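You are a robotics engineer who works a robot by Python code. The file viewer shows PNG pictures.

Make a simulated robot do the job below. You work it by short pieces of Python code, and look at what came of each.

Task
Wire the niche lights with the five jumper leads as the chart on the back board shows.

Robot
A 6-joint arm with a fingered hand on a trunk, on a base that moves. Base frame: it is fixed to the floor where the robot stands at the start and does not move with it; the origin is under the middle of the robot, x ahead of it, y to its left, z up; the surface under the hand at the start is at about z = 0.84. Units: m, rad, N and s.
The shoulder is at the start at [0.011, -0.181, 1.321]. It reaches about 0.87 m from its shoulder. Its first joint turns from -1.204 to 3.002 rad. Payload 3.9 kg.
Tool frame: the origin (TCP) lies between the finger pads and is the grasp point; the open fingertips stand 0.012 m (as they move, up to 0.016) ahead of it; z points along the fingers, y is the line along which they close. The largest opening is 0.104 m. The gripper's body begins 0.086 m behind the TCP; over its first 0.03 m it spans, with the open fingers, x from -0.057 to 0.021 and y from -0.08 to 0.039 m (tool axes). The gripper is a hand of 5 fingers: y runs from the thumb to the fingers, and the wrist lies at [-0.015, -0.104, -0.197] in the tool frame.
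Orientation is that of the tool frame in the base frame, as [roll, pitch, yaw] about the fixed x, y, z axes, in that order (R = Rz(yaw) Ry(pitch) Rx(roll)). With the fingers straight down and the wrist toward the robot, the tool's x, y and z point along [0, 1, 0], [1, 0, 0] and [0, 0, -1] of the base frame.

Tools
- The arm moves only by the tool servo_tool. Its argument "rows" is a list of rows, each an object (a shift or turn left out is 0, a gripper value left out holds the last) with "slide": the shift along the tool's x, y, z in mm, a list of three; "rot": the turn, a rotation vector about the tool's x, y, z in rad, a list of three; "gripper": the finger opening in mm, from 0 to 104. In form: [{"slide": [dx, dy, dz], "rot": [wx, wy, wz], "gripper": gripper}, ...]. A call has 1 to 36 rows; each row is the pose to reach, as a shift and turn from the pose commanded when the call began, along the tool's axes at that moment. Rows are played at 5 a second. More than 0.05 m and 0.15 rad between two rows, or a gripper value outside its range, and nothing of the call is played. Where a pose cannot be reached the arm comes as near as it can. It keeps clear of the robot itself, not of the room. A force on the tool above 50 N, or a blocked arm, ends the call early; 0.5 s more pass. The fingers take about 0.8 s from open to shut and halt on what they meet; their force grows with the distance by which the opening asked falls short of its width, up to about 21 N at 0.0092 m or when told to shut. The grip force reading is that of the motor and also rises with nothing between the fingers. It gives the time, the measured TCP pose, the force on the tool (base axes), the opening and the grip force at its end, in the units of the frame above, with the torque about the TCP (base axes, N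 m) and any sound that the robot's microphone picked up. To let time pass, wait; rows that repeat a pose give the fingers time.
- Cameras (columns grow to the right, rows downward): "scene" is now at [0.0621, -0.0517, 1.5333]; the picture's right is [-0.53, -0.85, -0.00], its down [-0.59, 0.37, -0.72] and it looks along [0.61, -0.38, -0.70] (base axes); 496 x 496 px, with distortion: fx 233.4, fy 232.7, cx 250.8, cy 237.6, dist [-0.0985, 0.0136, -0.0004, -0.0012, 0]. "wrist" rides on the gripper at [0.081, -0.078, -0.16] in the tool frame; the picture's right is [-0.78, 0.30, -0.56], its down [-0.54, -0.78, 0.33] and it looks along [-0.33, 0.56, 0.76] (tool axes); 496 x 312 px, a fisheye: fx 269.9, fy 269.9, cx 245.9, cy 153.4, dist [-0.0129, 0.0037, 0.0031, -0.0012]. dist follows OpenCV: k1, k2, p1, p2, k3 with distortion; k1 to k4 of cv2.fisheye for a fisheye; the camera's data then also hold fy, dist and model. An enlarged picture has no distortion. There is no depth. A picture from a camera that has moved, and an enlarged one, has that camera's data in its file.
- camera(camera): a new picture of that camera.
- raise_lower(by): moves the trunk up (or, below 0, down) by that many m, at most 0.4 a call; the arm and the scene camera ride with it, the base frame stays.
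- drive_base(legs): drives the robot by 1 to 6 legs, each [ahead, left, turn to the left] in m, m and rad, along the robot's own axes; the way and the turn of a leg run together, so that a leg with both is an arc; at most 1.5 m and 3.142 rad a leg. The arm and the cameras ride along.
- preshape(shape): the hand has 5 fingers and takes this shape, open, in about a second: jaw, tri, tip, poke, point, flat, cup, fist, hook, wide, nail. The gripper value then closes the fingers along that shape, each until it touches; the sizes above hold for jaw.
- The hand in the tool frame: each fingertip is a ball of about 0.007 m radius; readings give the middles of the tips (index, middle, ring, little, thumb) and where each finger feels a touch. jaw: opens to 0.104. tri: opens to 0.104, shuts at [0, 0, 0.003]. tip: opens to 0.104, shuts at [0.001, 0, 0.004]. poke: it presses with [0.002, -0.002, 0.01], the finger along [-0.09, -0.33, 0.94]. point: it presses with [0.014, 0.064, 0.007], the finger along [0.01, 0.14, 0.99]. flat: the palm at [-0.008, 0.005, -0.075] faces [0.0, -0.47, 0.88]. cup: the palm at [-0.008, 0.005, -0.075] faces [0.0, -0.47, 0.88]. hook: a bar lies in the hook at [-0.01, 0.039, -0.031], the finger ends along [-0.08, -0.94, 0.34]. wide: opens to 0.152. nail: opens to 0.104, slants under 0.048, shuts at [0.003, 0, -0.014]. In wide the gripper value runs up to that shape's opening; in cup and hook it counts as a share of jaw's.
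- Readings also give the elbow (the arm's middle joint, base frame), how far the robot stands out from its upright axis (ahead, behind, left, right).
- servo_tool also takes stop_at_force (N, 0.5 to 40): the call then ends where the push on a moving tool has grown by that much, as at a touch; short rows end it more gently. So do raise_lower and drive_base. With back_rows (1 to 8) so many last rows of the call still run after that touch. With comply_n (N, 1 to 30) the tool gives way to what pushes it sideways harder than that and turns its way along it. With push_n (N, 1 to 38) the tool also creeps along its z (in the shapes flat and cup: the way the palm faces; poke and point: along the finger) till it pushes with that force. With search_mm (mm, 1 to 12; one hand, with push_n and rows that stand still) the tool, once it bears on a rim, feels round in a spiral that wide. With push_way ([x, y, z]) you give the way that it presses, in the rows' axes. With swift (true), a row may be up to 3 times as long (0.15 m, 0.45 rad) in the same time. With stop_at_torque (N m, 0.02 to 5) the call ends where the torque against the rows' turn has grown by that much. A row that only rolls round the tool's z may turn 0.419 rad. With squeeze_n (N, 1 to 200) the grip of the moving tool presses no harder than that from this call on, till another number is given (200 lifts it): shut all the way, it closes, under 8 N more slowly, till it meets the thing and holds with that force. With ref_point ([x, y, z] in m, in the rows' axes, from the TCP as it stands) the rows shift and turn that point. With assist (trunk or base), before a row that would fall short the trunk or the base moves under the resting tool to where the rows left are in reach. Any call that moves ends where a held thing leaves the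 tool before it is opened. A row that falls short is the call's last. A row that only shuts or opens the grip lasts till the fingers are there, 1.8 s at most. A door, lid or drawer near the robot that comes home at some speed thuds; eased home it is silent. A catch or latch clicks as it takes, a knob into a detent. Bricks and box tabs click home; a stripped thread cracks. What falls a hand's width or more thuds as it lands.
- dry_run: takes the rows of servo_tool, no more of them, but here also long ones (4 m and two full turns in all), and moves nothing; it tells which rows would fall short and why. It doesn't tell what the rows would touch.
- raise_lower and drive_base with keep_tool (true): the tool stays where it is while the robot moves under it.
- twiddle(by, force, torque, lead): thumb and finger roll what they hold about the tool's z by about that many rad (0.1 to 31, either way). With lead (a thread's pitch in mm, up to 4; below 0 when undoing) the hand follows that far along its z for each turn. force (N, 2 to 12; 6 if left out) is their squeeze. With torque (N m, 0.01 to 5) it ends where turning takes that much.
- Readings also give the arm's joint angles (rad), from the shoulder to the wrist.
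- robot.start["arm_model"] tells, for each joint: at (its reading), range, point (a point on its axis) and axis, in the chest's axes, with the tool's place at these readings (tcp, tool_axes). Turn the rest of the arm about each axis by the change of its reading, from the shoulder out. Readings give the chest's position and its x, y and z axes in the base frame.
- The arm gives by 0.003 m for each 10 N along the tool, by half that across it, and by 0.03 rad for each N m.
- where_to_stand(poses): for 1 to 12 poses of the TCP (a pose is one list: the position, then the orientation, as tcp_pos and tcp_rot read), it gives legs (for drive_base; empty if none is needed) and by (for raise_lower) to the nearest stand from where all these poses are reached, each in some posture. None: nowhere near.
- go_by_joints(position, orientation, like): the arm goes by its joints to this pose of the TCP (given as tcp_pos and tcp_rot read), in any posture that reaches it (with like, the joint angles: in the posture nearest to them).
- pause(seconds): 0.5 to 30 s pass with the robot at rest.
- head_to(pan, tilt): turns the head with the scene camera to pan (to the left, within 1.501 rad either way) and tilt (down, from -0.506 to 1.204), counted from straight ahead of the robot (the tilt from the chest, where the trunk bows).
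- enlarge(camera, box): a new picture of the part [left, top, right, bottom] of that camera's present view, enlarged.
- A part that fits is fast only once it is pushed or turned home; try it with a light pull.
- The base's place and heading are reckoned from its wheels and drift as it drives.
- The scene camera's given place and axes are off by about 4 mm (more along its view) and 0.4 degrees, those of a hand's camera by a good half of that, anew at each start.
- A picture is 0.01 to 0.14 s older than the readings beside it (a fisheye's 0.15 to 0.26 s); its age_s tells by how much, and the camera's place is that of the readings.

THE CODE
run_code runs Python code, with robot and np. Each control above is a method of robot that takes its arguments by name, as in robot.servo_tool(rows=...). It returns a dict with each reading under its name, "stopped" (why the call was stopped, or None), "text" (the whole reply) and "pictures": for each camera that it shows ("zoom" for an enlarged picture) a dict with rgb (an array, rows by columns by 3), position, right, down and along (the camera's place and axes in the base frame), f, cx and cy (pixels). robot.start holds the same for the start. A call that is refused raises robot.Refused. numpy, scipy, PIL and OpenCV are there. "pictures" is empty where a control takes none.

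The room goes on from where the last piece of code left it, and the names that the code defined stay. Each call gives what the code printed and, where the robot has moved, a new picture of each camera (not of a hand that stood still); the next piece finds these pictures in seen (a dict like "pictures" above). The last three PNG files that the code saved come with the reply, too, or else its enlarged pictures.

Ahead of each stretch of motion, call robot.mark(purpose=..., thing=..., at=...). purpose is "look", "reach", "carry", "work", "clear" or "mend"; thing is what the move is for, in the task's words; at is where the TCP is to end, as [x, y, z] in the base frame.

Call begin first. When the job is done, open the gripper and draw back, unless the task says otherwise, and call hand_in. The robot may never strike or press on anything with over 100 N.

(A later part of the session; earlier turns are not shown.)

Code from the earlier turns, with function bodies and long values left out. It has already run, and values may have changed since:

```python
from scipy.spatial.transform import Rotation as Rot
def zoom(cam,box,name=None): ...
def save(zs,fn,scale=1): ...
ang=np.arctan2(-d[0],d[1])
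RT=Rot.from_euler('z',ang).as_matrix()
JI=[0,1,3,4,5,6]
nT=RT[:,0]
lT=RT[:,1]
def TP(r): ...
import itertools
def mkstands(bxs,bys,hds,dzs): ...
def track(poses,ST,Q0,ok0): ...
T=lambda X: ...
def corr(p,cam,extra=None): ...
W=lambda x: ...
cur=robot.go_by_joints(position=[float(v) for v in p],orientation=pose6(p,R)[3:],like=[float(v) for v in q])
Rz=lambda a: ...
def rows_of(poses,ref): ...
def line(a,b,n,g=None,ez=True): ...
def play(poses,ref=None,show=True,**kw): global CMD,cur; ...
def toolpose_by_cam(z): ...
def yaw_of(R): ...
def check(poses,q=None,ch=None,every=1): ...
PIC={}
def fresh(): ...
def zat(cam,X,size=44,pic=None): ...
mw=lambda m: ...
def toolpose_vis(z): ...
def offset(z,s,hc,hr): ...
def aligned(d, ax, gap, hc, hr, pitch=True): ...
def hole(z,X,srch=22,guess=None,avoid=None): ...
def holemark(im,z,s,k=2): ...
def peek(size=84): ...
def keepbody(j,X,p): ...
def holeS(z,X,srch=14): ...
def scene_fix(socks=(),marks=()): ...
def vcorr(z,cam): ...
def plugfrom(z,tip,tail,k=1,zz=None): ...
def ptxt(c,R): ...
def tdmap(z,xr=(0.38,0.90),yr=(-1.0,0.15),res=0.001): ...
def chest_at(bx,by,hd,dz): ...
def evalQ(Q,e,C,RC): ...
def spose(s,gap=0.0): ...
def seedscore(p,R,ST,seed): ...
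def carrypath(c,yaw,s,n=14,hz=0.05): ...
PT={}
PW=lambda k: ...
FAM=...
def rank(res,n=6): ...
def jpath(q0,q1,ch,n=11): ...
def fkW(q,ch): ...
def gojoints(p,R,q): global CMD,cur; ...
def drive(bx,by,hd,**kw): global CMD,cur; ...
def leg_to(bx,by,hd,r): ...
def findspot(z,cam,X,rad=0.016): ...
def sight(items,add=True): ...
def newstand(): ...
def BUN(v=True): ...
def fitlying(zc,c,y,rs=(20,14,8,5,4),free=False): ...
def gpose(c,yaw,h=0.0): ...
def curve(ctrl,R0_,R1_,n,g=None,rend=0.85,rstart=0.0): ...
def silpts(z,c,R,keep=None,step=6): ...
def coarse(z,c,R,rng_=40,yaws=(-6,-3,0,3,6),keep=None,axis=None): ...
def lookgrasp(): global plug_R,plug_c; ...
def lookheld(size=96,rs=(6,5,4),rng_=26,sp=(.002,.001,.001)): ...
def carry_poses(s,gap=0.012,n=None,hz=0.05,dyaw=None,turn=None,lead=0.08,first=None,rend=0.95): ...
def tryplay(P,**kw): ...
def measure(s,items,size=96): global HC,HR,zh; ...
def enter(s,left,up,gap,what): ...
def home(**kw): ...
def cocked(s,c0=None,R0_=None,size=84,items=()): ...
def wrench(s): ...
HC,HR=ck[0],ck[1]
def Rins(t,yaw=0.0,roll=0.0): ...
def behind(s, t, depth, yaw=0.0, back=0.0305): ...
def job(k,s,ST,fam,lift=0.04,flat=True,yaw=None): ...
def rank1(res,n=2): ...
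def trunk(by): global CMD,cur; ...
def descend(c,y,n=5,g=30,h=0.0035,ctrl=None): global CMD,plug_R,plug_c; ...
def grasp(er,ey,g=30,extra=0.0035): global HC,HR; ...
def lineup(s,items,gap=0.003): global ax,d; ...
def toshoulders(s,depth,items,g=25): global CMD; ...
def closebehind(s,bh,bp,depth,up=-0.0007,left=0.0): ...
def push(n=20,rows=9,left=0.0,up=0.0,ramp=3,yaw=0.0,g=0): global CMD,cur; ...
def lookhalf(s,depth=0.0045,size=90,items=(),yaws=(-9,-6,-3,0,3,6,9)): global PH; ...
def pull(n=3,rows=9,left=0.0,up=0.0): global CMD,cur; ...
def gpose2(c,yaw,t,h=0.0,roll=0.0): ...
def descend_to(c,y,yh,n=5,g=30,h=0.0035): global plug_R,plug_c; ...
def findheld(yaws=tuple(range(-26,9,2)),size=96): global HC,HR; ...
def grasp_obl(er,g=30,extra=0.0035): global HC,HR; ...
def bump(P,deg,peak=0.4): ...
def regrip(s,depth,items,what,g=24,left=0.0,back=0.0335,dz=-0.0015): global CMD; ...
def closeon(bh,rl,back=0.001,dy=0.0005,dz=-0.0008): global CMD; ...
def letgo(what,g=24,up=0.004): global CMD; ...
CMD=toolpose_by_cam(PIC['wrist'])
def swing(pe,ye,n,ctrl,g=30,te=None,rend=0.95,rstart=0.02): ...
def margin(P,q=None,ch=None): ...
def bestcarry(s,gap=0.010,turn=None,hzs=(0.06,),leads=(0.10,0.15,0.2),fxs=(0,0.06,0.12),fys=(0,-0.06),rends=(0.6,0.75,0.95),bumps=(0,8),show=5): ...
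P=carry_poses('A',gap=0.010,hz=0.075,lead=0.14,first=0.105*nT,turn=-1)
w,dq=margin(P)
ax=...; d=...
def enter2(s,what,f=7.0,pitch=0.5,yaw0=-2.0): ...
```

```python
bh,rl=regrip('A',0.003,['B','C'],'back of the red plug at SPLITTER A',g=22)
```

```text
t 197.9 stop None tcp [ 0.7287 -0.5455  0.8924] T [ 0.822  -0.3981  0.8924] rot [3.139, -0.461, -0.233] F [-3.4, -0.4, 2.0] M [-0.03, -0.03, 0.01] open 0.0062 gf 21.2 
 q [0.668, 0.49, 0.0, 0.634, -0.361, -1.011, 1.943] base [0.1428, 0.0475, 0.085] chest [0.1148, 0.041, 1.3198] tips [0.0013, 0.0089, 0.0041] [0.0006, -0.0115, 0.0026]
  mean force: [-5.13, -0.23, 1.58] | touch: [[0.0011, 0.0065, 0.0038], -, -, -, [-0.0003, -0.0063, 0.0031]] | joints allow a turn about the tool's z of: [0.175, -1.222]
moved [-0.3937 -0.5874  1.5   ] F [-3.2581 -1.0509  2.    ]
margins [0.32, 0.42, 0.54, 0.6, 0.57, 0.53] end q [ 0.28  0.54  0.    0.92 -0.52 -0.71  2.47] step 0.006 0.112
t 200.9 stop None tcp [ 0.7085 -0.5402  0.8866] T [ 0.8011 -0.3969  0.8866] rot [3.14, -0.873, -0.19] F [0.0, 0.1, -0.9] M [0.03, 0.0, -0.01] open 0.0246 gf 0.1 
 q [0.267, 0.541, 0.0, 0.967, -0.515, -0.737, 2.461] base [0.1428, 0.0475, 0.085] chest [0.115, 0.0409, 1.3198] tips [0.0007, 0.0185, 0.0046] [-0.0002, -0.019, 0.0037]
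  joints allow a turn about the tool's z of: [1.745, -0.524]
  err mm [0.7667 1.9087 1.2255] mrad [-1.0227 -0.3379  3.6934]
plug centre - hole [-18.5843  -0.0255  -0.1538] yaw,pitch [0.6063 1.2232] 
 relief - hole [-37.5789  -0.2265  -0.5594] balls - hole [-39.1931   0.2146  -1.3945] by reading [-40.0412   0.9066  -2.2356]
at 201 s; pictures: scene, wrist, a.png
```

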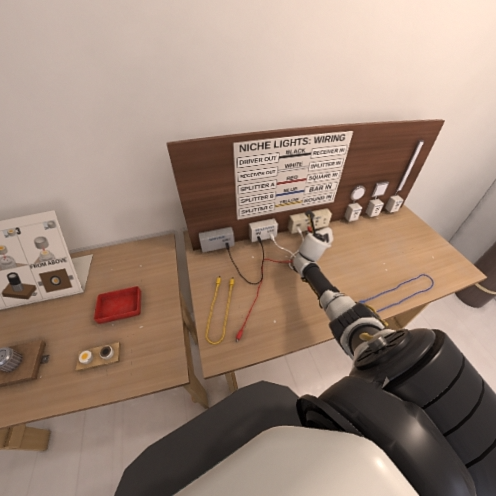

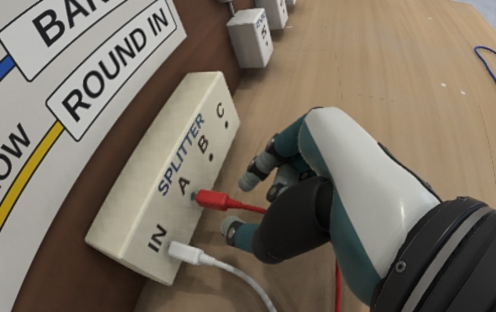

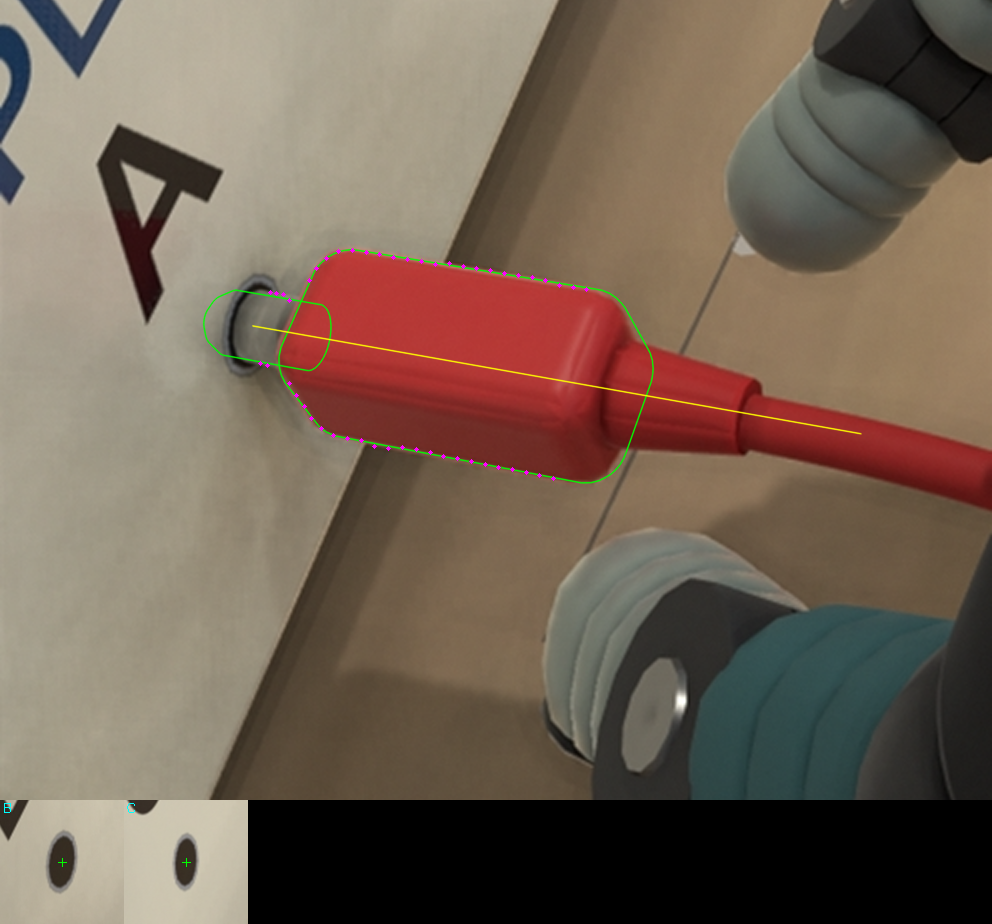

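```python
sn=False
if closeon(bh,rl):
    robot.mark(purpose='work',thing='red lead plug into SPLITTER A',at=[float(v) for v in CMD[0]+0.009*nT])
    sn=push(26,10,left=0.0065,up=0.002,ramp=6); print(sn); wrench('A')
bh,rl=lookhalf('A',0.009 if sn else 0.003)
```

```text
shift [0.6141 0.0589 0.0351]
t 203.5 stop None tcp [ 0.711  -0.5415  0.8853] T [ 0.8038 -0.3977  0.8853] rot [-3.14, -0.873, -0.194] F [-1.3, -0.1, -0.9] M [-0.02, 0.02, -0.07] open 0.0 gf 20.5 
 q [0.272, 0.539, 0.0, 0.96, -0.518, -0.735, 2.461] base [0.1427, 0.0475, 0.085] chest [0.1147, 0.0407, 1.3198] tips [0.001, 0.0063, 0.0049] [0.0002, -0.0074, 0.0034]
  mean force: [-1.03, -0.49, 0.16] | touch: [[0.0014, 0.0033, 0.0043], -, -, -, [0.001, -0.0022, 0.0033]] | joints allow a turn about the tool's z of: [1.745, -0.524]
  err mm [2.4597 0.1261 0.1812] mrad [ 1.9327 -1.6283 -1.5062]
plug centre - hole [-17.6336  -0.1496   0.7538] yaw,pitch [0.1978 0.4529] 
 relief - hole [-36.6329  -0.2152   0.6036] balls - hole [-37.7173   1.2697  -1.6379] by reading [-37.1122   0.4153  -3.2666]
at 203 s; pictures: scene, wrist, a.png
```

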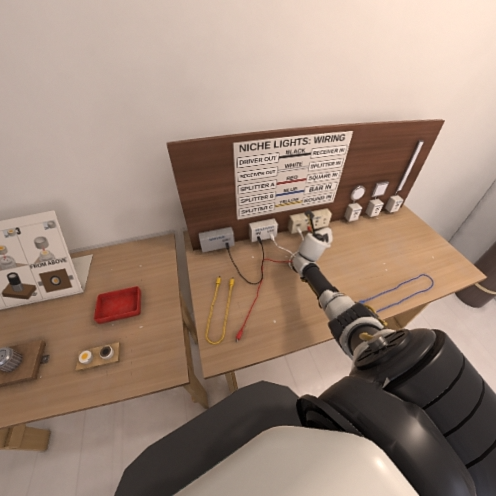

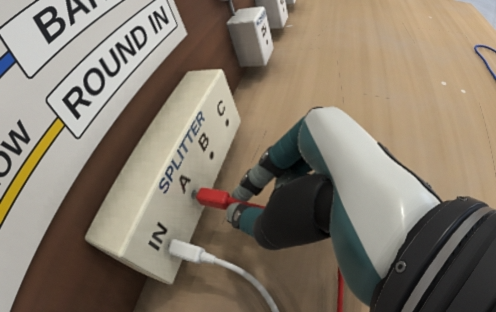

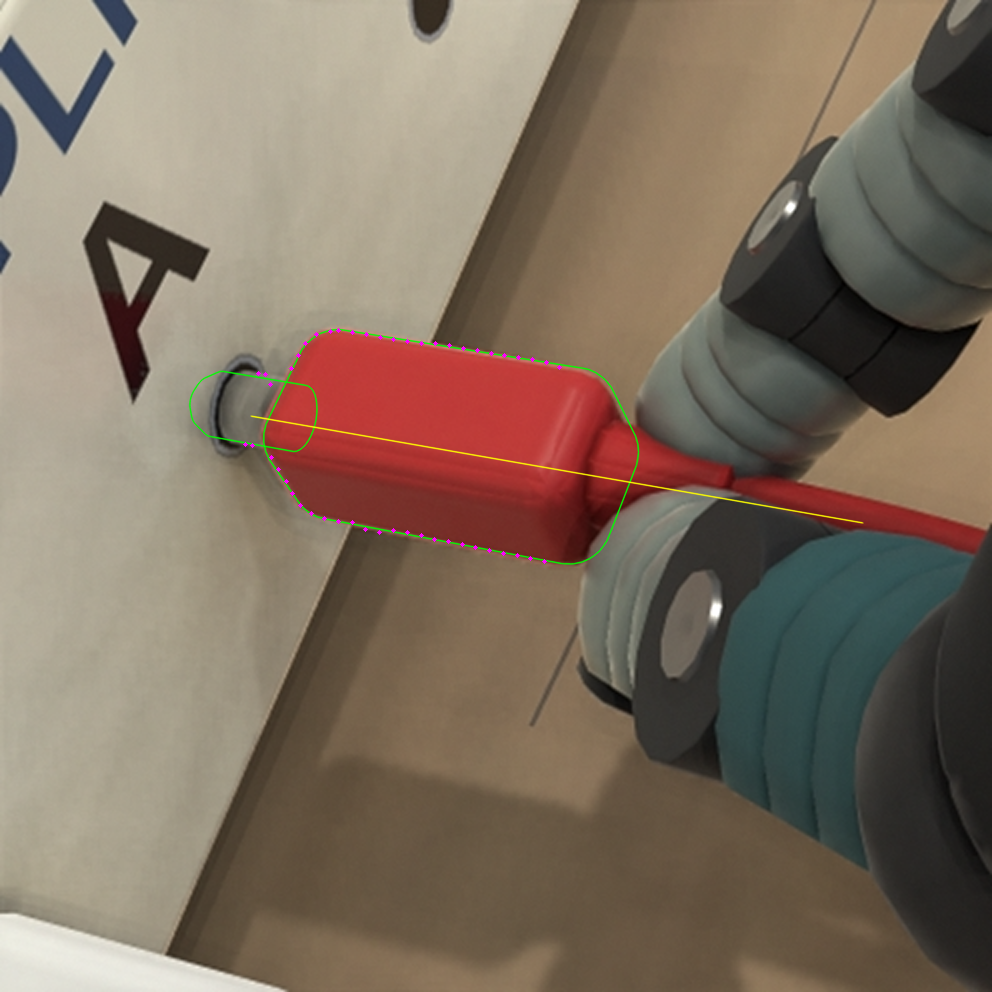

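```python
fresh(); CMD=toolpose_by_cam(PIC['wrist'])
robot.mark(purpose='work',thing='red lead plug into SPLITTER A',at=[float(v) for v in CMD[0]+0.008*nT])
sn=push(26,10,left=0.0055,up=0.002,ramp=6); print(sn); wrench('A')
bh,rl=lookhalf('A',0.009 if sn else 0.003)
```

```text
t 205.7 stop None tcp [ 0.7198 -0.5436  0.8842] T [ 0.8129 -0.3981  0.8842] rot [3.134, -0.858, -0.204] F [-25.9, -1.7, -1.9] M [-0.04, -0.01, -0.23] open 0.0 gf 21.3 
 q [0.361, 0.515, 0.0, 0.841, -0.564, -0.714, 2.456] base [0.1427, 0.0475, 0.085] chest [0.1108, 0.0411, 1.3192] tips [0.0012, 0.0046, 0.0039] [-0.0036, -0.0054, 0.0019]
  mean force: [-23.39, -0.61, -0.74] | touch: [[0.0032, 0.0038, 0.0045], -, -, -, [-0.0019, -0.0036, -0.0016]] | joints allow a turn about the tool's z of: [1.396, -0.524] | heard: snap
moved [ 9.0401 -0.3563 -1.1   ] F [-25.0806  -6.6829  -1.9   ]
True
F [-25.1  -6.7  -1.9] M about hole [-0.057 -0.002 -0.018]
plug centre - hole [-13.5691   0.4534  -1.1699] yaw,pitch [ 0.463 -0.384] 
 relief - hole [-32.568    0.2999  -1.0425] balls - hole [-27.8483   1.2325  -5.8569] by reading [-30.2216  -0.1356  -4.9666]
at 206 s; pictures: scene, wrist, a.png
```

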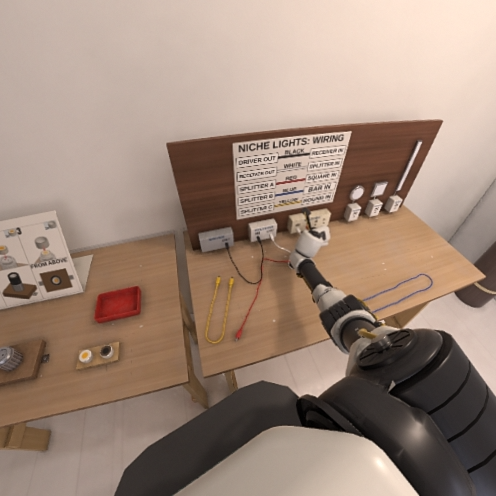

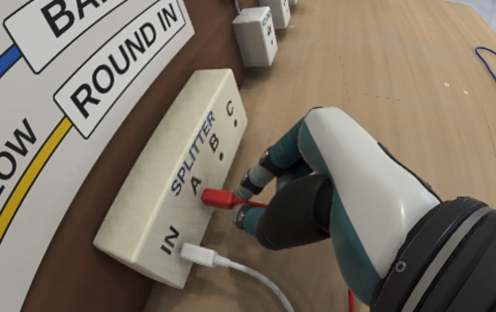

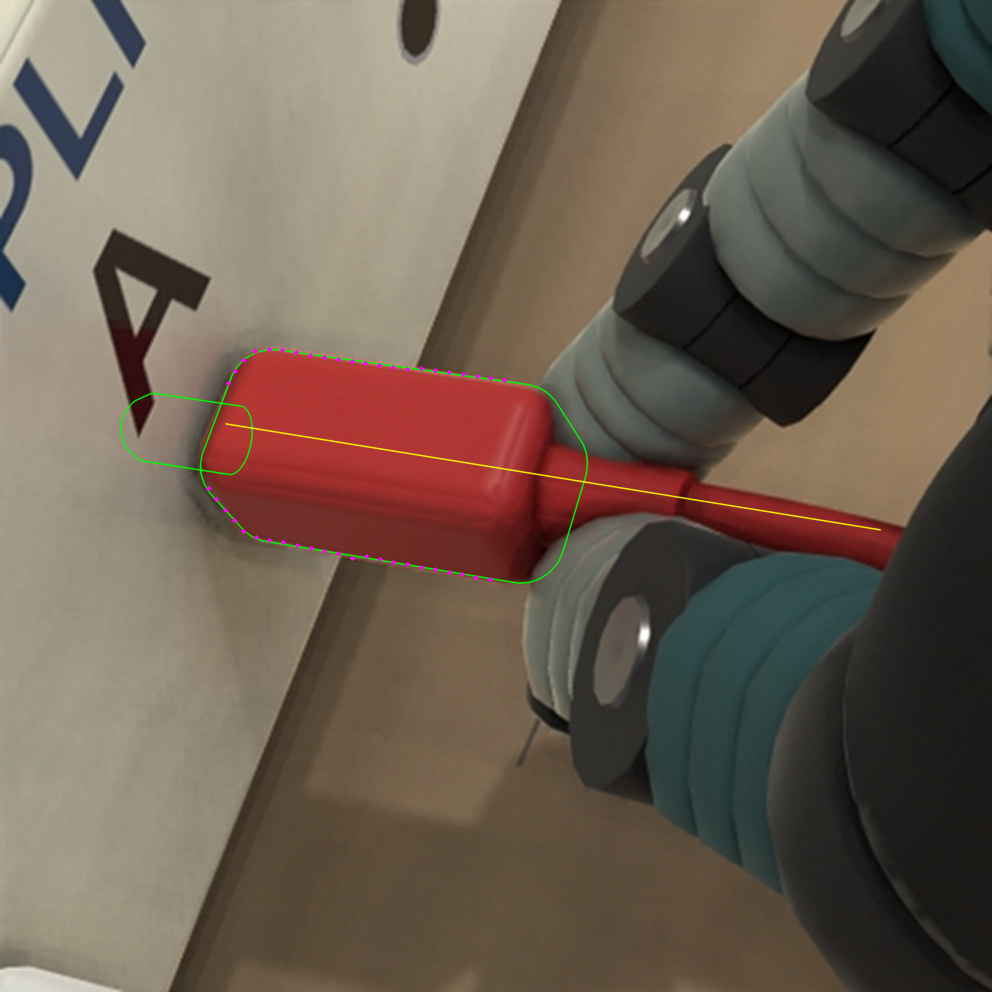

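```python
fresh(); CMD=toolpose_by_cam(PIC['wrist'])
robot.mark(purpose='work',thing='light pull on the red plug in SPLITTER A',at=[float(v) for v in CMD[0]-0.004*nT])
pull(3,7,left=-0.005,up=0.0)
bh,rl=lookhalf('A',0.009)
zr=zat('scene',W([0.49,-0.02,0.842]),60); save(zr,'b.png',1.5)
zt_=zat('scene',W([0.66,-0.25,0.84]),220)
save(tdmap(corr(zt_,'scene'),yr=(-0.6,0.15)),'c.png')
```

```text
t 207.3 stop None tcp [ 0.7145 -0.5411  0.8855] T [ 0.8072 -0.3966  0.8855] rot [3.14, -0.871, -0.189] F [4.3, -2.4, -4.0] M [0.02, 0.06, -0.03] open 0.0 gf 20.3 
 q [0.29, 0.536, 0.0, 0.944, -0.52, -0.731, 2.454] base [0.1428, 0.0475, 0.085] chest [0.1177, 0.0386, 1.3187] tips [0.0024, 0.0028, 0.0026] [-0.0033, -0.0016, 0.0003]
  mean force: [3.88, -2.92, -4.12] | joints allow a turn about the tool's z of: [1.571, -0.524]
moved [-5.6838  1.4264  1.3   ] F [ 4.6833 -1.522  -4.    ]
plug centre - hole [-14.0102  -0.4487   1.0706] yaw,pitch [ 3.3992 -4.6202] 
 relief - hole [-32.9151  -1.5716   2.601 ] balls - hole [-34.0665   2.7184  -2.6863] by reading [-36.4981   0.3283  -2.1379]
at 207 s; pictures: scene, wrist, a.png, b.png, c.png
```

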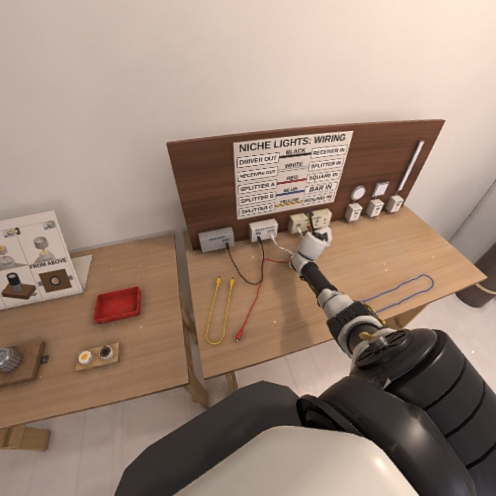

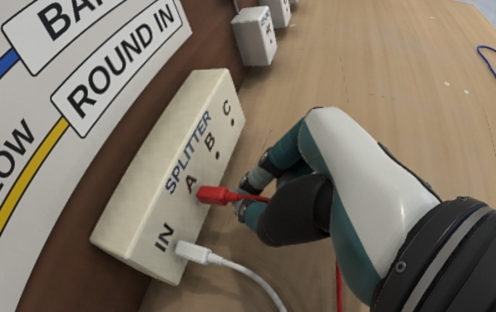

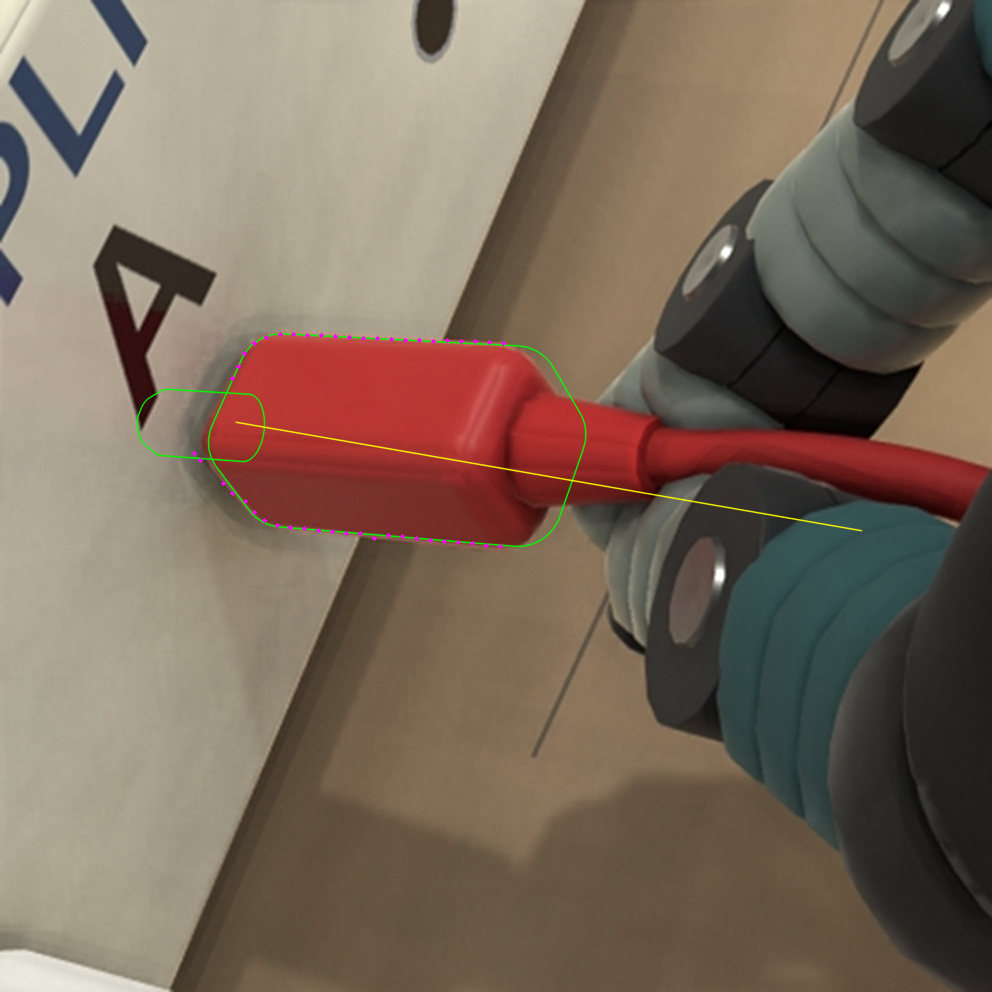

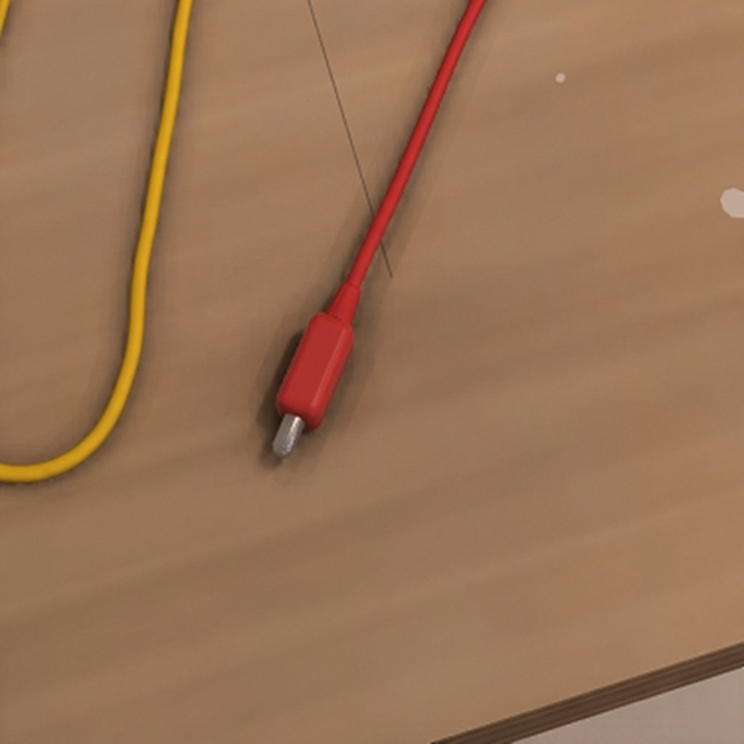

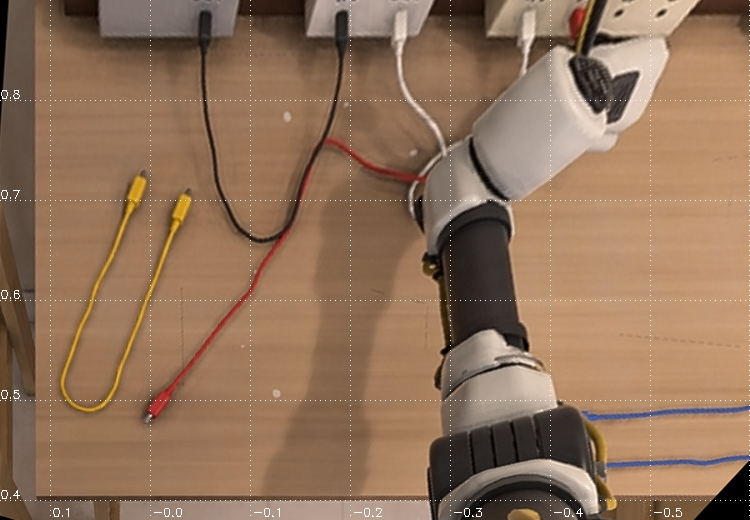

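```python
zc=corr(zr,'scene'); c,R,L_=plugfrom(zc,(279,458),(353,285),1.5); c,R,im=fitlying(zc,c,yaw_of(R),rs=(8,6,5,4)); PT['r1']=(T(c),yaw_of(R)-ang)
def insjob(s,ST,fam='front'):
    m0,Q0=seedscore(*spose(s,0.012),ST,FAM[fam])
    m,_=track([spose(s,0.06),spose(s,0.012),spose(s,-0.014),behind(s,np.radians(40),0.004),behind(s,np.radians(50),0.004),behind(s,np.radians(50),0.02)],ST,Q0,m0)
    return m,Q0,Q0
def grabjob(k,ST,fam):
    c,y=PW(k); m0,Q0=seedscore(*gpose(c,y),ST,FAM[fam]); m1,Q1=track([gpose(c,y,0.025),gpose(c,y,0.05)],ST,Q0,m0); return m1,Q0,Q1
ST=mkstands([0.02,0.05,0.08,0.11,0.14],np.arange(-0.7,0.01,0.05),np.arange(-20,51,10),[0.03,0.0,-0.04])
J={s:insjob(s,ST) for s in ['square','B','bar','round','C']}
for k in ['b1','b2']:
    a=[grabjob(k,ST,f) for f in ('left','mid')]; best=np.argmax([x[0] for x in a],0)
    J[k]=(np.max([x[0] for x in a],0),np.where(best[:,None]==0,a[0][1],a[1][1]),np.where(best[:,None]==0,a[0][2],a[1][2]))
for combo in [('square',),('square','b2'),('square','b2','B'),('square','b2','B','b1'),('square','b2','B','bar'),('square','bar','b2'),('square','bar','B'),('b2','B'),('b1','bar')]:
    m=np.min([J[k][0] for k in combo],0); print(combo,[(ST[0][i].round(2).tolist(),round(float(m[i]),2)) for i in np.argsort(-m)[:4] if m[i]>0])
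```

```text
T [ 0.4936 -0.0078  0.8444] yawT 141.5
('square',) [([0.14, -0.4, 10.0, -0.04], 0.62), ([0.11, -0.4, 20.0, -0.04], 0.58), ([0.14, -0.35, 10.0, -0.04], 0.56), ([0.14, -0.35, 20.0, -0.04], 0.56)]
('square', 'b2') [([0.05, -0.5, 40.0, 0.03], 0.21), ([0.05, -0.5, 40.0, 0.0], 0.21), ([0.02, -0.6, 50.0, 0.0], 0.2), ([0.08, -0.4, 30.0, 0.03], 0.2)]
('square', 'b2', 'B') [([0.11, -0.35, 30.0, 0.03], 0.16), ([0.14, -0.3, 20.0, 0.03], 0.15), ([0.14, -0.35, 30.0, 0.03], 0.13), ([0.08, -0.35, 30.0, 0.0], 0.12)]
('square', 'b2', 'B', 'b1') [([0.11, -0.35, 30.0, 0.03], 0.16), ([0.14, -0.3, 20.0, 0.03], 0.15), ([0.14, -0.35, 30.0, 0.03], 0.13), ([0.08, -0.35, 30.0, 0.0], 0.12)]
('square', 'b2', 'B', 'bar') [([0.14, -0.35, 30.0, 0.03], 0.11), ([0.14, -0.4, 30.0, 0.03], 0.11), ([0.11, -0.4, 30.0, 0.03], 0.07), ([0.11, -0.4, 30.0, 0.0], 0.05)]
('square', 'bar', 'b2') [([0.05, -0.5, 40.0, 0.0], 0.2), ([0.08, -0.45, 30.0, 0.0], 0.14), ([0.11, -0.4, 30.0, 0.03], 0.13), ([0.14, -0.4, 20.0, 0.03], 0.13)]
('square', 'bar', 'B') [([0.11, -0.45, 30.0, -0.04], 0.29), ([0.14, -0.35, 20.0, -0.04], 0.27), ([0.11, -0.4, 30.0, -0.04], 0.26), ([0.11, -0.35, 30.0, -0.04], 0.26)]
('b2', 'B') [([0.14, -0.25, 10.0, 0.03], 0.19), ([0.14, -0.2, 10.0, 0.03], 0.17), ([0.11, -0.35, 30.0, 0.03], 0.16), ([0.11, -0.25, 20.0, 0.03], 0.16)]
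('b1', 'bar') [([0.02, -0.55, 40.0, -0.04], 0.26), ([0.11, -0.45, 30.0, 0.03], 0.23), ([0.14, -0.4, 20.0, 0.03], 0.22), ([0.05, -0.55, 40.0, 0.0], 0.21)]
at 207 s; pictures: none, as the robot has not moved
```

```python
dzs=[0.03,0.0,-0.04]
ST=mkstands([0.08,0.10,0.12,0.14],np.arange(-0.5,-0.24,0.025),np.arange(10,46,5),dzs)
J={s:insjob(s,ST) for s in ['square','B','bar','round','C']}
for k in ['b1','b2']:
    a=[grabjob(k,ST,f) for f in ('left','mid')]; best=np.argmax([x[0] for x in a],0)
    J[k]=(np.max([x[0] for x in a],0),np.where(best[:,None]==0,a[0][1],a[1][1]),np.where(best[:,None]==0,a[0][2],a[1][2]))
M={k:J[k][0].reshape(-1,3) for k in J}
m=np.min([M[k].max(1) for k in ['square','b2','B','b1','bar']],0)
for i in np.argsort(-m)[:8]:
    print(ST[0][3*i][:3].round(3),round(m[i],2),{k:M[k][i].round(2).tolist() for k in M}, J['b2'][1][3*i][JI].round(1))
```

```text
[ 0.08  -0.375 35.   ] 0.2 {'square': [0.21, 0.26, 0.27], 'B': [-0.02, 0.25, 0.35], 'bar': [-1.0, -1.0, 0.2], 'round': [0.26, 0.33, 0.4], 'C': [0.19, 0.3, 0.35], 'b1': [0.27, 0.19, 0.08], 'b2': [0.2, 0.11, -1.0]} [-0.7  0.2  2.1  0.  -0.6  0.9]
[ 0.08 -0.4  30.  ] 0.2 {'square': [0.2, 0.37, 0.44], 'B': [-1.0, -1.0, 0.2], 'bar': [-1.0, -1.0, 0.25], 'round': [0.28, 0.38, 0.43], 'C': [-1.0, 0.08, 0.37], 'b1': [0.28, 0.19, 0.07], 'b2': [0.2, 0.1, -1.0]} [-0.6  0.1  2.2  0.1 -0.8  0.6]
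[ 0.08  -0.425 35.   ] 0.2 {'square': [0.24, 0.29, 0.33], 'B': [-1.0, -0.2, 0.29], 'bar': [-1.0, 0.22, 0.21], 'round': [0.26, 0.35, 0.36], 'C': [-0.19, 0.21, 0.35], 'b1': [0.28, 0.19, 0.06], 'b2': [0.2, 0.1, -1.0]} [-0.6  0.   2.1  0.  -0.7  0.7]
[ 0.08 -0.4  35.  ] 0.19 {'square': [0.22, 0.27, 0.3], 'B': [-1.0, 0.12, 0.36], 'bar': [-1.0, -0.06, 0.2], 'round': [0.26, 0.34, 0.38], 'C': [0.1, 0.27, 0.35], 'b1': [0.27, 0.18, 0.06], 'b2': [0.19, 0.1, -1.0]} [-0.7  0.1  2.2  0.  -0.7  0.8]
[ 0.12  -0.325 30.   ] 0.19 {'square': [0.22, 0.26, 0.26], 'B': [0.26, 0.36, 0.34], 'bar': [-1.0, -1.0, 0.21], 'round': [0.3, 0.36, 0.42], 'C': [0.29, 0.39, 0.33], 'b1': [0.24, 0.17, -1.0], 'b2': [0.19, 0.11, -1.0]} [-0.9  0.3  2.2  0.1 -0.5  0.9]
[ 0.1   -0.425 30.   ] 0.18 {'square': [0.3, 0.37, 0.43], 'B': [-1.0, -0.04, 0.31], 'bar': [0.11, 0.3, 0.32], 'round': [0.3, 0.39, 0.38], 'C': [-0.02, 0.25, 0.38], 'b1': [0.26, 0.17, 0.05], 'b2': [0.18, 0.09, -1.0]} [-0.6 -0.1  2.2  0.1 -0.8  0.5]
[ 0.1 -0.4 25. ] 0.18 {'square': [0.31, 0.44, 0.52], 'B': [-1.0, -1.0, 0.24], 'bar': [-1.0, -0.1, 0.37], 'round': [0.32, 0.42, 0.45], 'C': [-1.0, 0.14, 0.38], 'b1': [0.27, 0.18, 0.06], 'b2': [0.18, 0.09, -1.0]} [-0.6 -0.1  2.2  0.2 -0.8  0.4]
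[ 0.1  -0.35 30.  ] 0.18 {'square': [0.26, 0.32, 0.36], 'B': [0.19, 0.3, 0.37], 'bar': [-1.0, -1.0, 0.21], 'round': [0.31, 0.39, 0.43], 'C': [0.24, 0.35, 0.37], 'b1': [0.25, 0.16, 0.06], 'b2': [0.18, 0.09, -1.0]} [-0.8  0.2  2.2  0.1 -0.6  0.8]
at 207 s; pictures: none, as the robot has not moved
```

```python
P0=letgo('red lead plug in SPLITTER A',g=24,up=0.003); c,y=PW('r1'); pe,Re=gpose(c,y,0.04)
save_cmd=CMD; CMD=P0[-1][:2]; p0=CMD[0]; best=None
for cx,cy,ex,ey_ in itertools.product([-0.02,-0.05],[0.0],[0.12,0.18],[-0.02,-0.08]):
    P=swing(pe,y,27,[p0+cx*nT+[0,0,0.13],pe+[0,0,0.05]+ex*nT+ey_*lT],rend=0.97,rstart=0.04)
    w,dq=margin(P); print(cx,ex,ey_,round(w,2),round(dq,2))
    if best is None or w>best[0]: best=(w,P)
CMD=save_cmd; P=P0+best[1]
check(P); print(robot.dry_run(rows=rows_of(P,CMD))['text'])
for p,R,g in P[::3]: print(T(p).round(3),np.degrees(yaw_of(R)-ang).round(0))
```

```text
-0.02 0.12 -0.02 0.4 0.18
-0.02 0.12 -0.08 0.28 0.19
-0.02 0.18 -0.02 0.4 0.16
-0.02 0.18 -0.08 0.4 0.16
-0.05 0.12 -0.02 0.31 0.21
-0.05 0.12 -0.08 0.17 0.25
-0.05 0.18 -0.02 0.4 0.18
-0.05 0.18 -0.08 0.38 0.18
margins [0.53, 0.55, 0.57, 0.58, 0.65, 0.68, 0.71, 0.71, 0.69, 0.64, 0.59, 0.53, 0.49, 0.47, 0.47, 0.5, 0.54, 0.53, 0.5, 0.49, 0.47, 0.46, 0.46, 0.45, 0.45, 0.45, 0.44, 0.42, 0.4] end q [-0.17  0.51  0.    2.11  1.13 -1.36 -0.16] step 0.033 0.138
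every row is in reach
fingertips at the last pose, as now bent (base frame): [[0.488, -0.097, 0.891], [0.509, -0.13, 0.941], [0.518, -0.144, 0.939], [0.526, -0.155, 0.938], [0.489, -0.104, 0.891]]
[ 0.806 -0.396  0.884] 0.0
[ 0.799 -0.395  0.9  ] 0.0
[ 0.785 -0.382  0.925] 12.0
[ 0.764 -0.345  0.948] 30.0
[ 0.733 -0.279  0.959] 51.0
[ 0.693 -0.196  0.955] 74.0
[ 0.644 -0.115  0.941] 96.0
[ 0.592 -0.055  0.922] 117.0
[ 0.543 -0.022  0.905] 133.0
[ 0.507 -0.011  0.894] 141.0
at 207 s; pictures: scene, wrist
```

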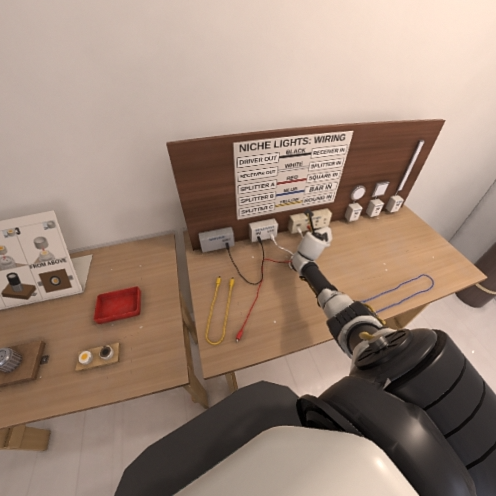

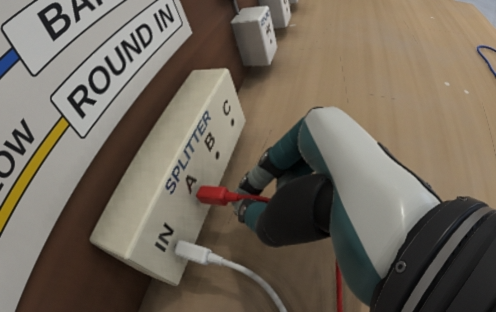

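```python
P[0]=(P[0][0],P[0][1],22)
robot.mark(purpose='clear',thing='red lead plug in SPLITTER A',at=[float(v) for v in P[1][0]])
robot.mark(purpose='reach',thing='second plug of the red lead',at=[float(v) for v in gpose(c,y)[0]])
play(P)
r=descend(c,y)
if r: er,ey=r
```

```text
t 216.1 stop None tcp [ 0.4881 -0.1011  0.8918] T [ 0.4999 -0.0088  0.8918] rot [3.137, -0.481, 2.276] F [0.1, 0.7, -0.9] M [-0.06, 0.0, 0.01] open 0.0283 gf 0.0 
 q [-0.162, 0.487, 0.0, 2.11, 1.114, -1.372, -0.164] base [0.1428, 0.0475, 0.085] chest [0.1148, 0.0412, 1.3191] tips [-0.0007, 0.0227, 0.0039] [0.0002, -0.0234, 0.003]
  joints allow a turn about the tool's z of: [0.873, -1.222]
  err mm [0.7284 0.8557 0.    ] mrad [-1.6068 -8.5498 -0.0853]
T [ 0.4931 -0.0073  0.8444] yawT 141.6
margins [0.43, 0.44, 0.47, 0.5, 0.52] end q [-0.16  0.44  0.    2.    1.1  -1.35 -0.28] step 0.01 0.003
t 217.6 stop None tcp [ 0.4858 -0.0997  0.8565] T [ 0.4973 -0.0079  0.8565] rot [3.137, -0.49, 2.276] F [0.6, -0.1, 0.6] M [-0.02, -0.01, -0.02] open 0.0283 gf 0.0 
 q [-0.169, 0.424, 0.0, 2.016, 1.086, -1.354, -0.262] base [0.1428, 0.0475, 0.085] chest [0.1147, 0.0412, 1.3191] tips [-0.0007, 0.0227, 0.0039] [0.0002, -0.0234, 0.003]
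  joints allow a turn about the tool's z of: [0.873, -1.222]
  err mm [-1.3839  1.3317  1.2   ] mrad [ 3.9884 -1.4951 -2.1749]
plug T [ 0.4939 -0.0076  0.8447] yawT 141.7 in tool [-1.5974 -1.1025 11.6328] to go fwd,left,up [-1.4911 -0.8975 -2.3023] yaw err 0.16731236793666382 roll,pitch [ 1.0004 -0.186 ]
at 218 s; pictures: scene, wrist, b.png, a.png
```

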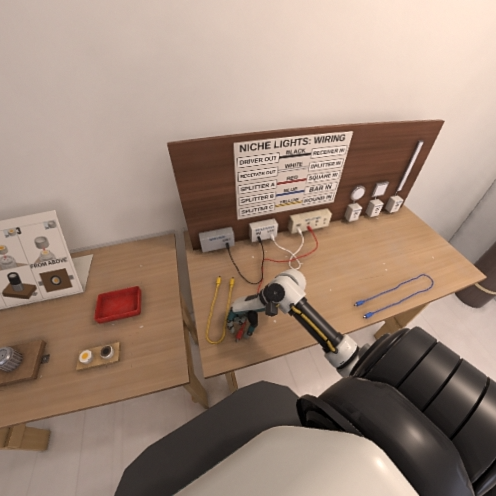

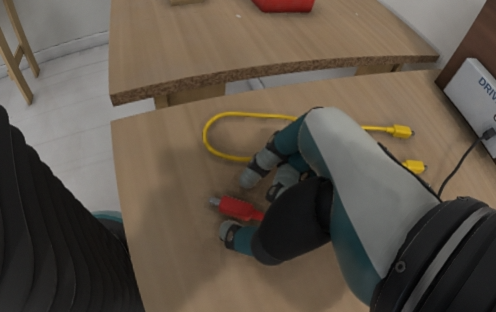

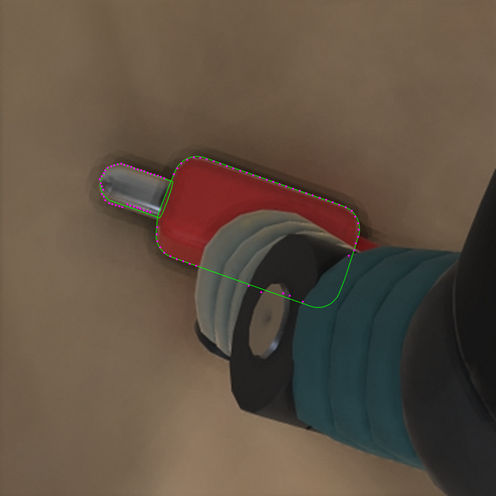

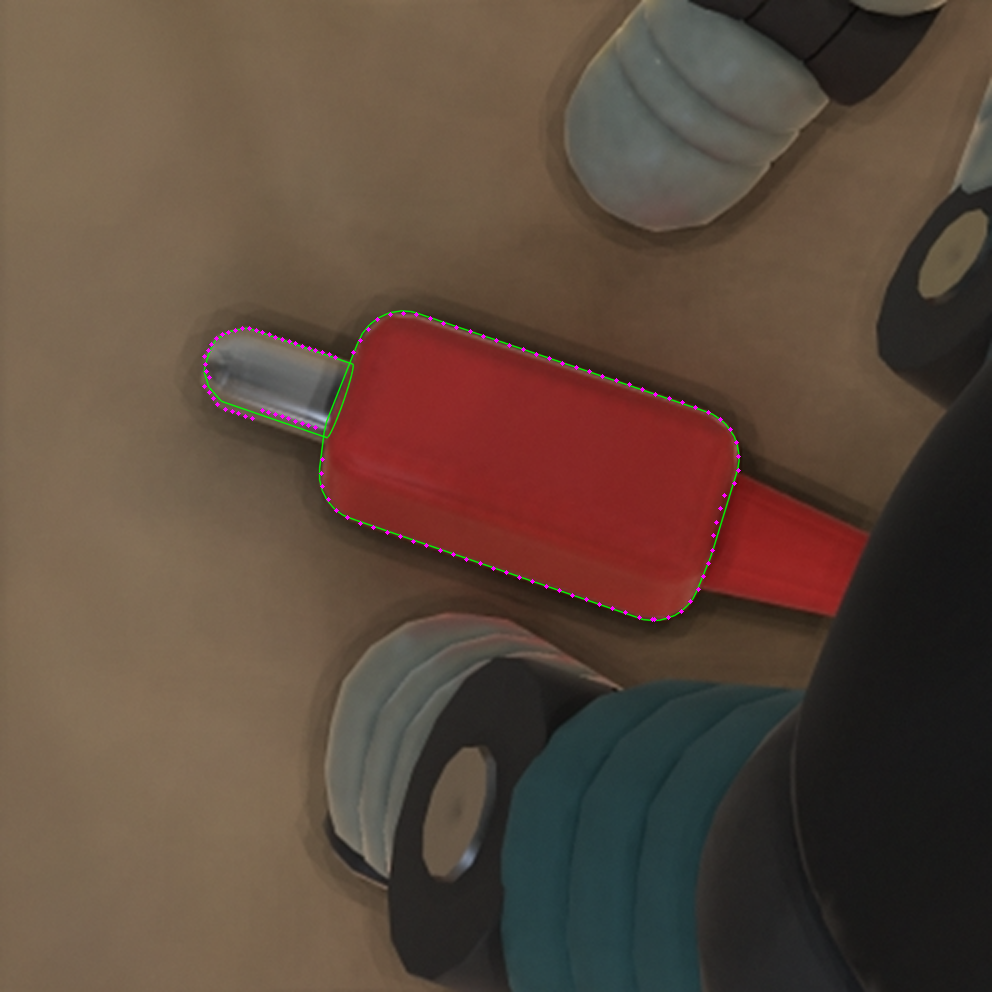

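```python
ok=grasp(er,ey); print(ok)
p0=CMD[0]; pe=W([0.68,-0.30,0.96]); best=None
for fx,fy,ex in itertools.product([0.05,0.1],[0,-0.03],[0.0,0.04]):
    P=swing(pe,ang+np.radians(0),26,[p0+fx*nT+fy*lT+[0,0,0.08],pe+0.08*lT-ex*nT],g=0,rend=0.98,rstart=0.03)
    w,dq=margin(P); print(fx,fy,ex,round(w,2),round(dq,2))
    if best is None or w-dq>best[0]: best=(w-dq,P)
P=best[1]; check(P); print(robot.dry_run(rows=rows_of(P,CMD))['text'])
for p,R,g in P[::3]: print(T(p).round(3),np.degrees(yaw_of(R)-ang).round(0))
```

```text
t 218.8 stop None tcp [ 0.4892 -0.1014  0.8539] T [ 0.501  -0.0089  0.8539] rot [3.137, -0.49, 2.276] F [-0.7, -0.2, 0.4] M [-0.05, 0.04, 0.02] open 0.0284 gf 0.1 
 q [-0.159, 0.421, 0.0, 1.995, 1.086, -1.353, -0.276] base [0.1428, 0.0475, 0.085] chest [0.1146, 0.0413, 1.3191] tips [-0.0007, 0.0227, 0.0039] [0.0002, -0.0234, 0.003]
  touch: [-, -, -, -, [-0.0051, -0.0259, 0.0119]] | joints allow a turn about the tool's z of: [0.873, -1.222]
  err mm [0.555  0.5459 4.1   ] mrad [ 3.9884 -1.4951 -2.1749]
t 220.8 stop None tcp [ 0.4883 -0.1008  0.853 ] T [ 0.5    -0.0085  0.853 ] rot [3.137, -0.49, 2.276] F [0.2, 1.3, 1.8] M [0.01, 0.02, -0.01] open 0.0079 gf 9.4 
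 q [-0.161, 0.419, 0.0, 1.995, 1.084, -1.353, -0.276] base [0.1428, 0.0475, 0.085] chest [0.1147, 0.0413, 1.3191] tips [0.0008, 0.0101, 0.0038] [0.0008, -0.0123, 0.0034]
  touch: [[0.0012, 0.0053, 0.0036], -, -, -, [-0.0001, -0.007, 0.0049]] | joints allow a turn about the tool's z of: [0.873, -1.222]
  err mm [-0.4441  0.9603  2.9   ] mrad [ 3.9884 -1.4951 -2.1749]
held c [2.5218 0.0677 9.6907] tip [22.1394 -0.4154 19.6365] roll,pitch,yaw deg [ 1.3601 -1.1154  1.2586]
True
0.05 0 0.0 0.32 0.17
0.05 0 0.04 0.29 0.18
0.05 -0.03 0.0 0.33 0.18
0.05 -0.03 0.04 0.3 0.19
0.1 0 0.0 0.38 0.16
0.1 0 0.04 0.35 0.17
0.1 -0.03 0.0 0.38 0.17
0.1 -0.03 0.04 0.36 0.18
margins [0.54, 0.54, 0.52, 0.5, 0.47, 0.45, 0.43, 0.41, 0.39, 0.38, 0.38, 0.38, 0.39, 0.41, 0.42, 0.45, 0.47, 0.5, 0.54, 0.57, 0.52, 0.48, 0.44, 0.4, 0.38, 0.39] end q [ 0.05  0.55  0.    1.79 -0.21 -1.62  2.02] step 0.023 0.137
every row is in reach
fingertips at the last pose, as now bent (base frame): [[0.608, -0.432, 0.959], [0.577, -0.411, 1.006], [0.558, -0.405, 1.006], [0.547, -0.402, 1.005], [0.612, -0.41, 0.96]]
[ 0.505 -0.01   0.854] 142.0
[ 0.527 -0.014  0.871] 132.0
[ 0.559 -0.033  0.893] 116.0
[ 0.594 -0.07   0.916] 95.0
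[ 0.628 -0.125  0.935] 72.0
[ 0.654 -0.185  0.949] 48.0
[ 0.671 -0.238  0.956] 27.0
[ 0.678 -0.275  0.959] 11.0
[ 0.68  -0.296  0.96 ] 0.0
at 221 s; pictures: scene, wrist, b.png
```

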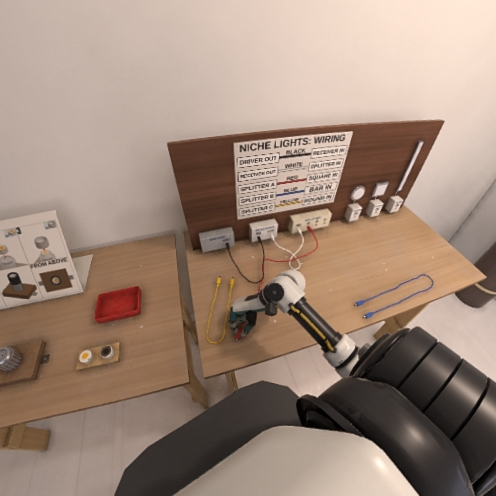

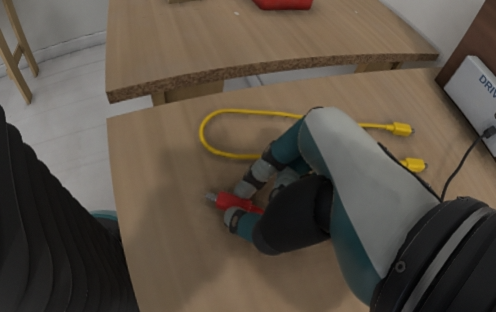

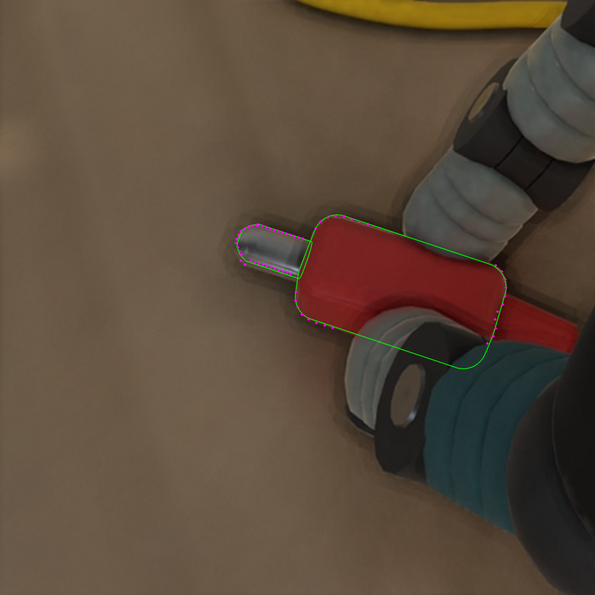

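```python
robot.mark(purpose='carry',thing='red lead plug to SQUARE IN',at=[float(v) for v in spose('square',0.01)[0]])
play(P)
fresh(); zt_=zat('scene',W([0.66,-0.25,0.84]),200); save(zt_,'a.png',2)
```

```text
t 227.1 stop None tcp [ 0.608  -0.4215  0.9609] T [ 0.6795 -0.2999  0.9609] rot [-3.14, -0.485, -0.2] F [-0.7, 0.1, 0.4] M [0.0, -0.01, -0.03] open 0.0076 gf 9.7 
 q [0.061, 0.534, 0.0, 1.803, -0.229, -1.648, 2.005] base [0.1428, 0.0475, 0.085] chest [0.1151, 0.0426, 1.3195] tips [0.0008, 0.0101, 0.0038] [0.0013, -0.0119, 0.0024]
  touch: [[0.001, 0.0064, 0.0033], -, -, -, [0.0015, -0.0067, 0.0024]] | joints allow a turn about the tool's z of: [0.698, -1.396]
  err mm [-0.463   0.0835  0.9   ] mrad [ 1.4171  3.6886 -4.3919]
at 227 s; pictures: scene, wrist, a.png
```

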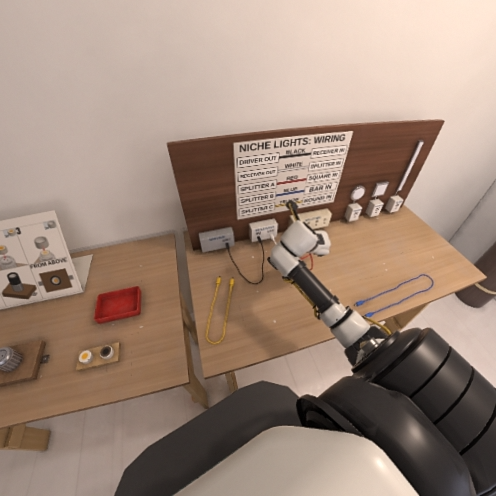

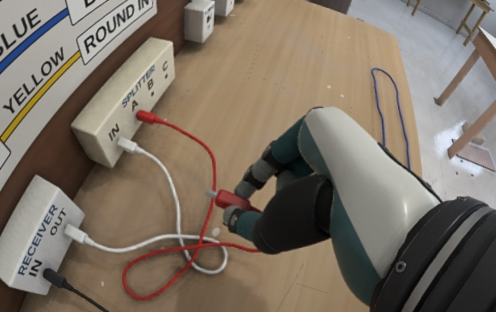

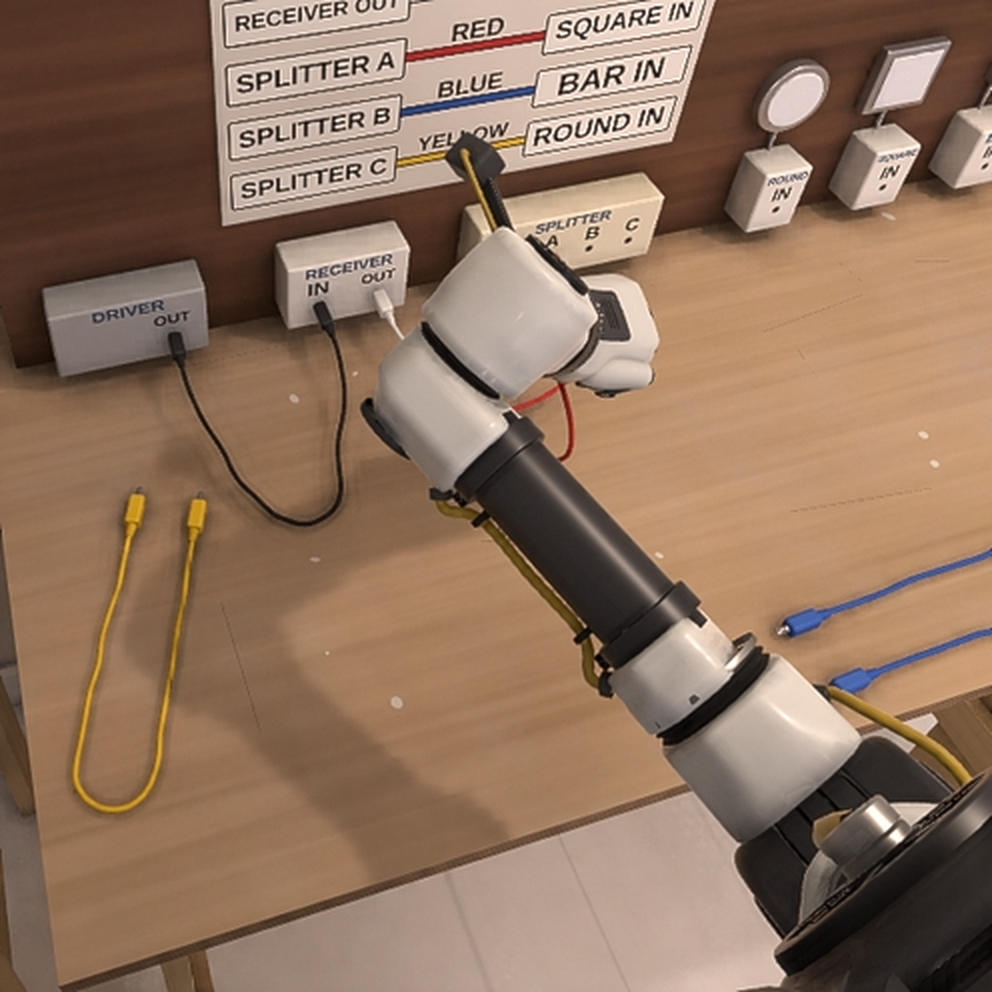

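```python
z=zoom('wrist',[110,180,250,312]); save(z,'a.png',2)
```

```text
at 227 s; pictures: a.png
```

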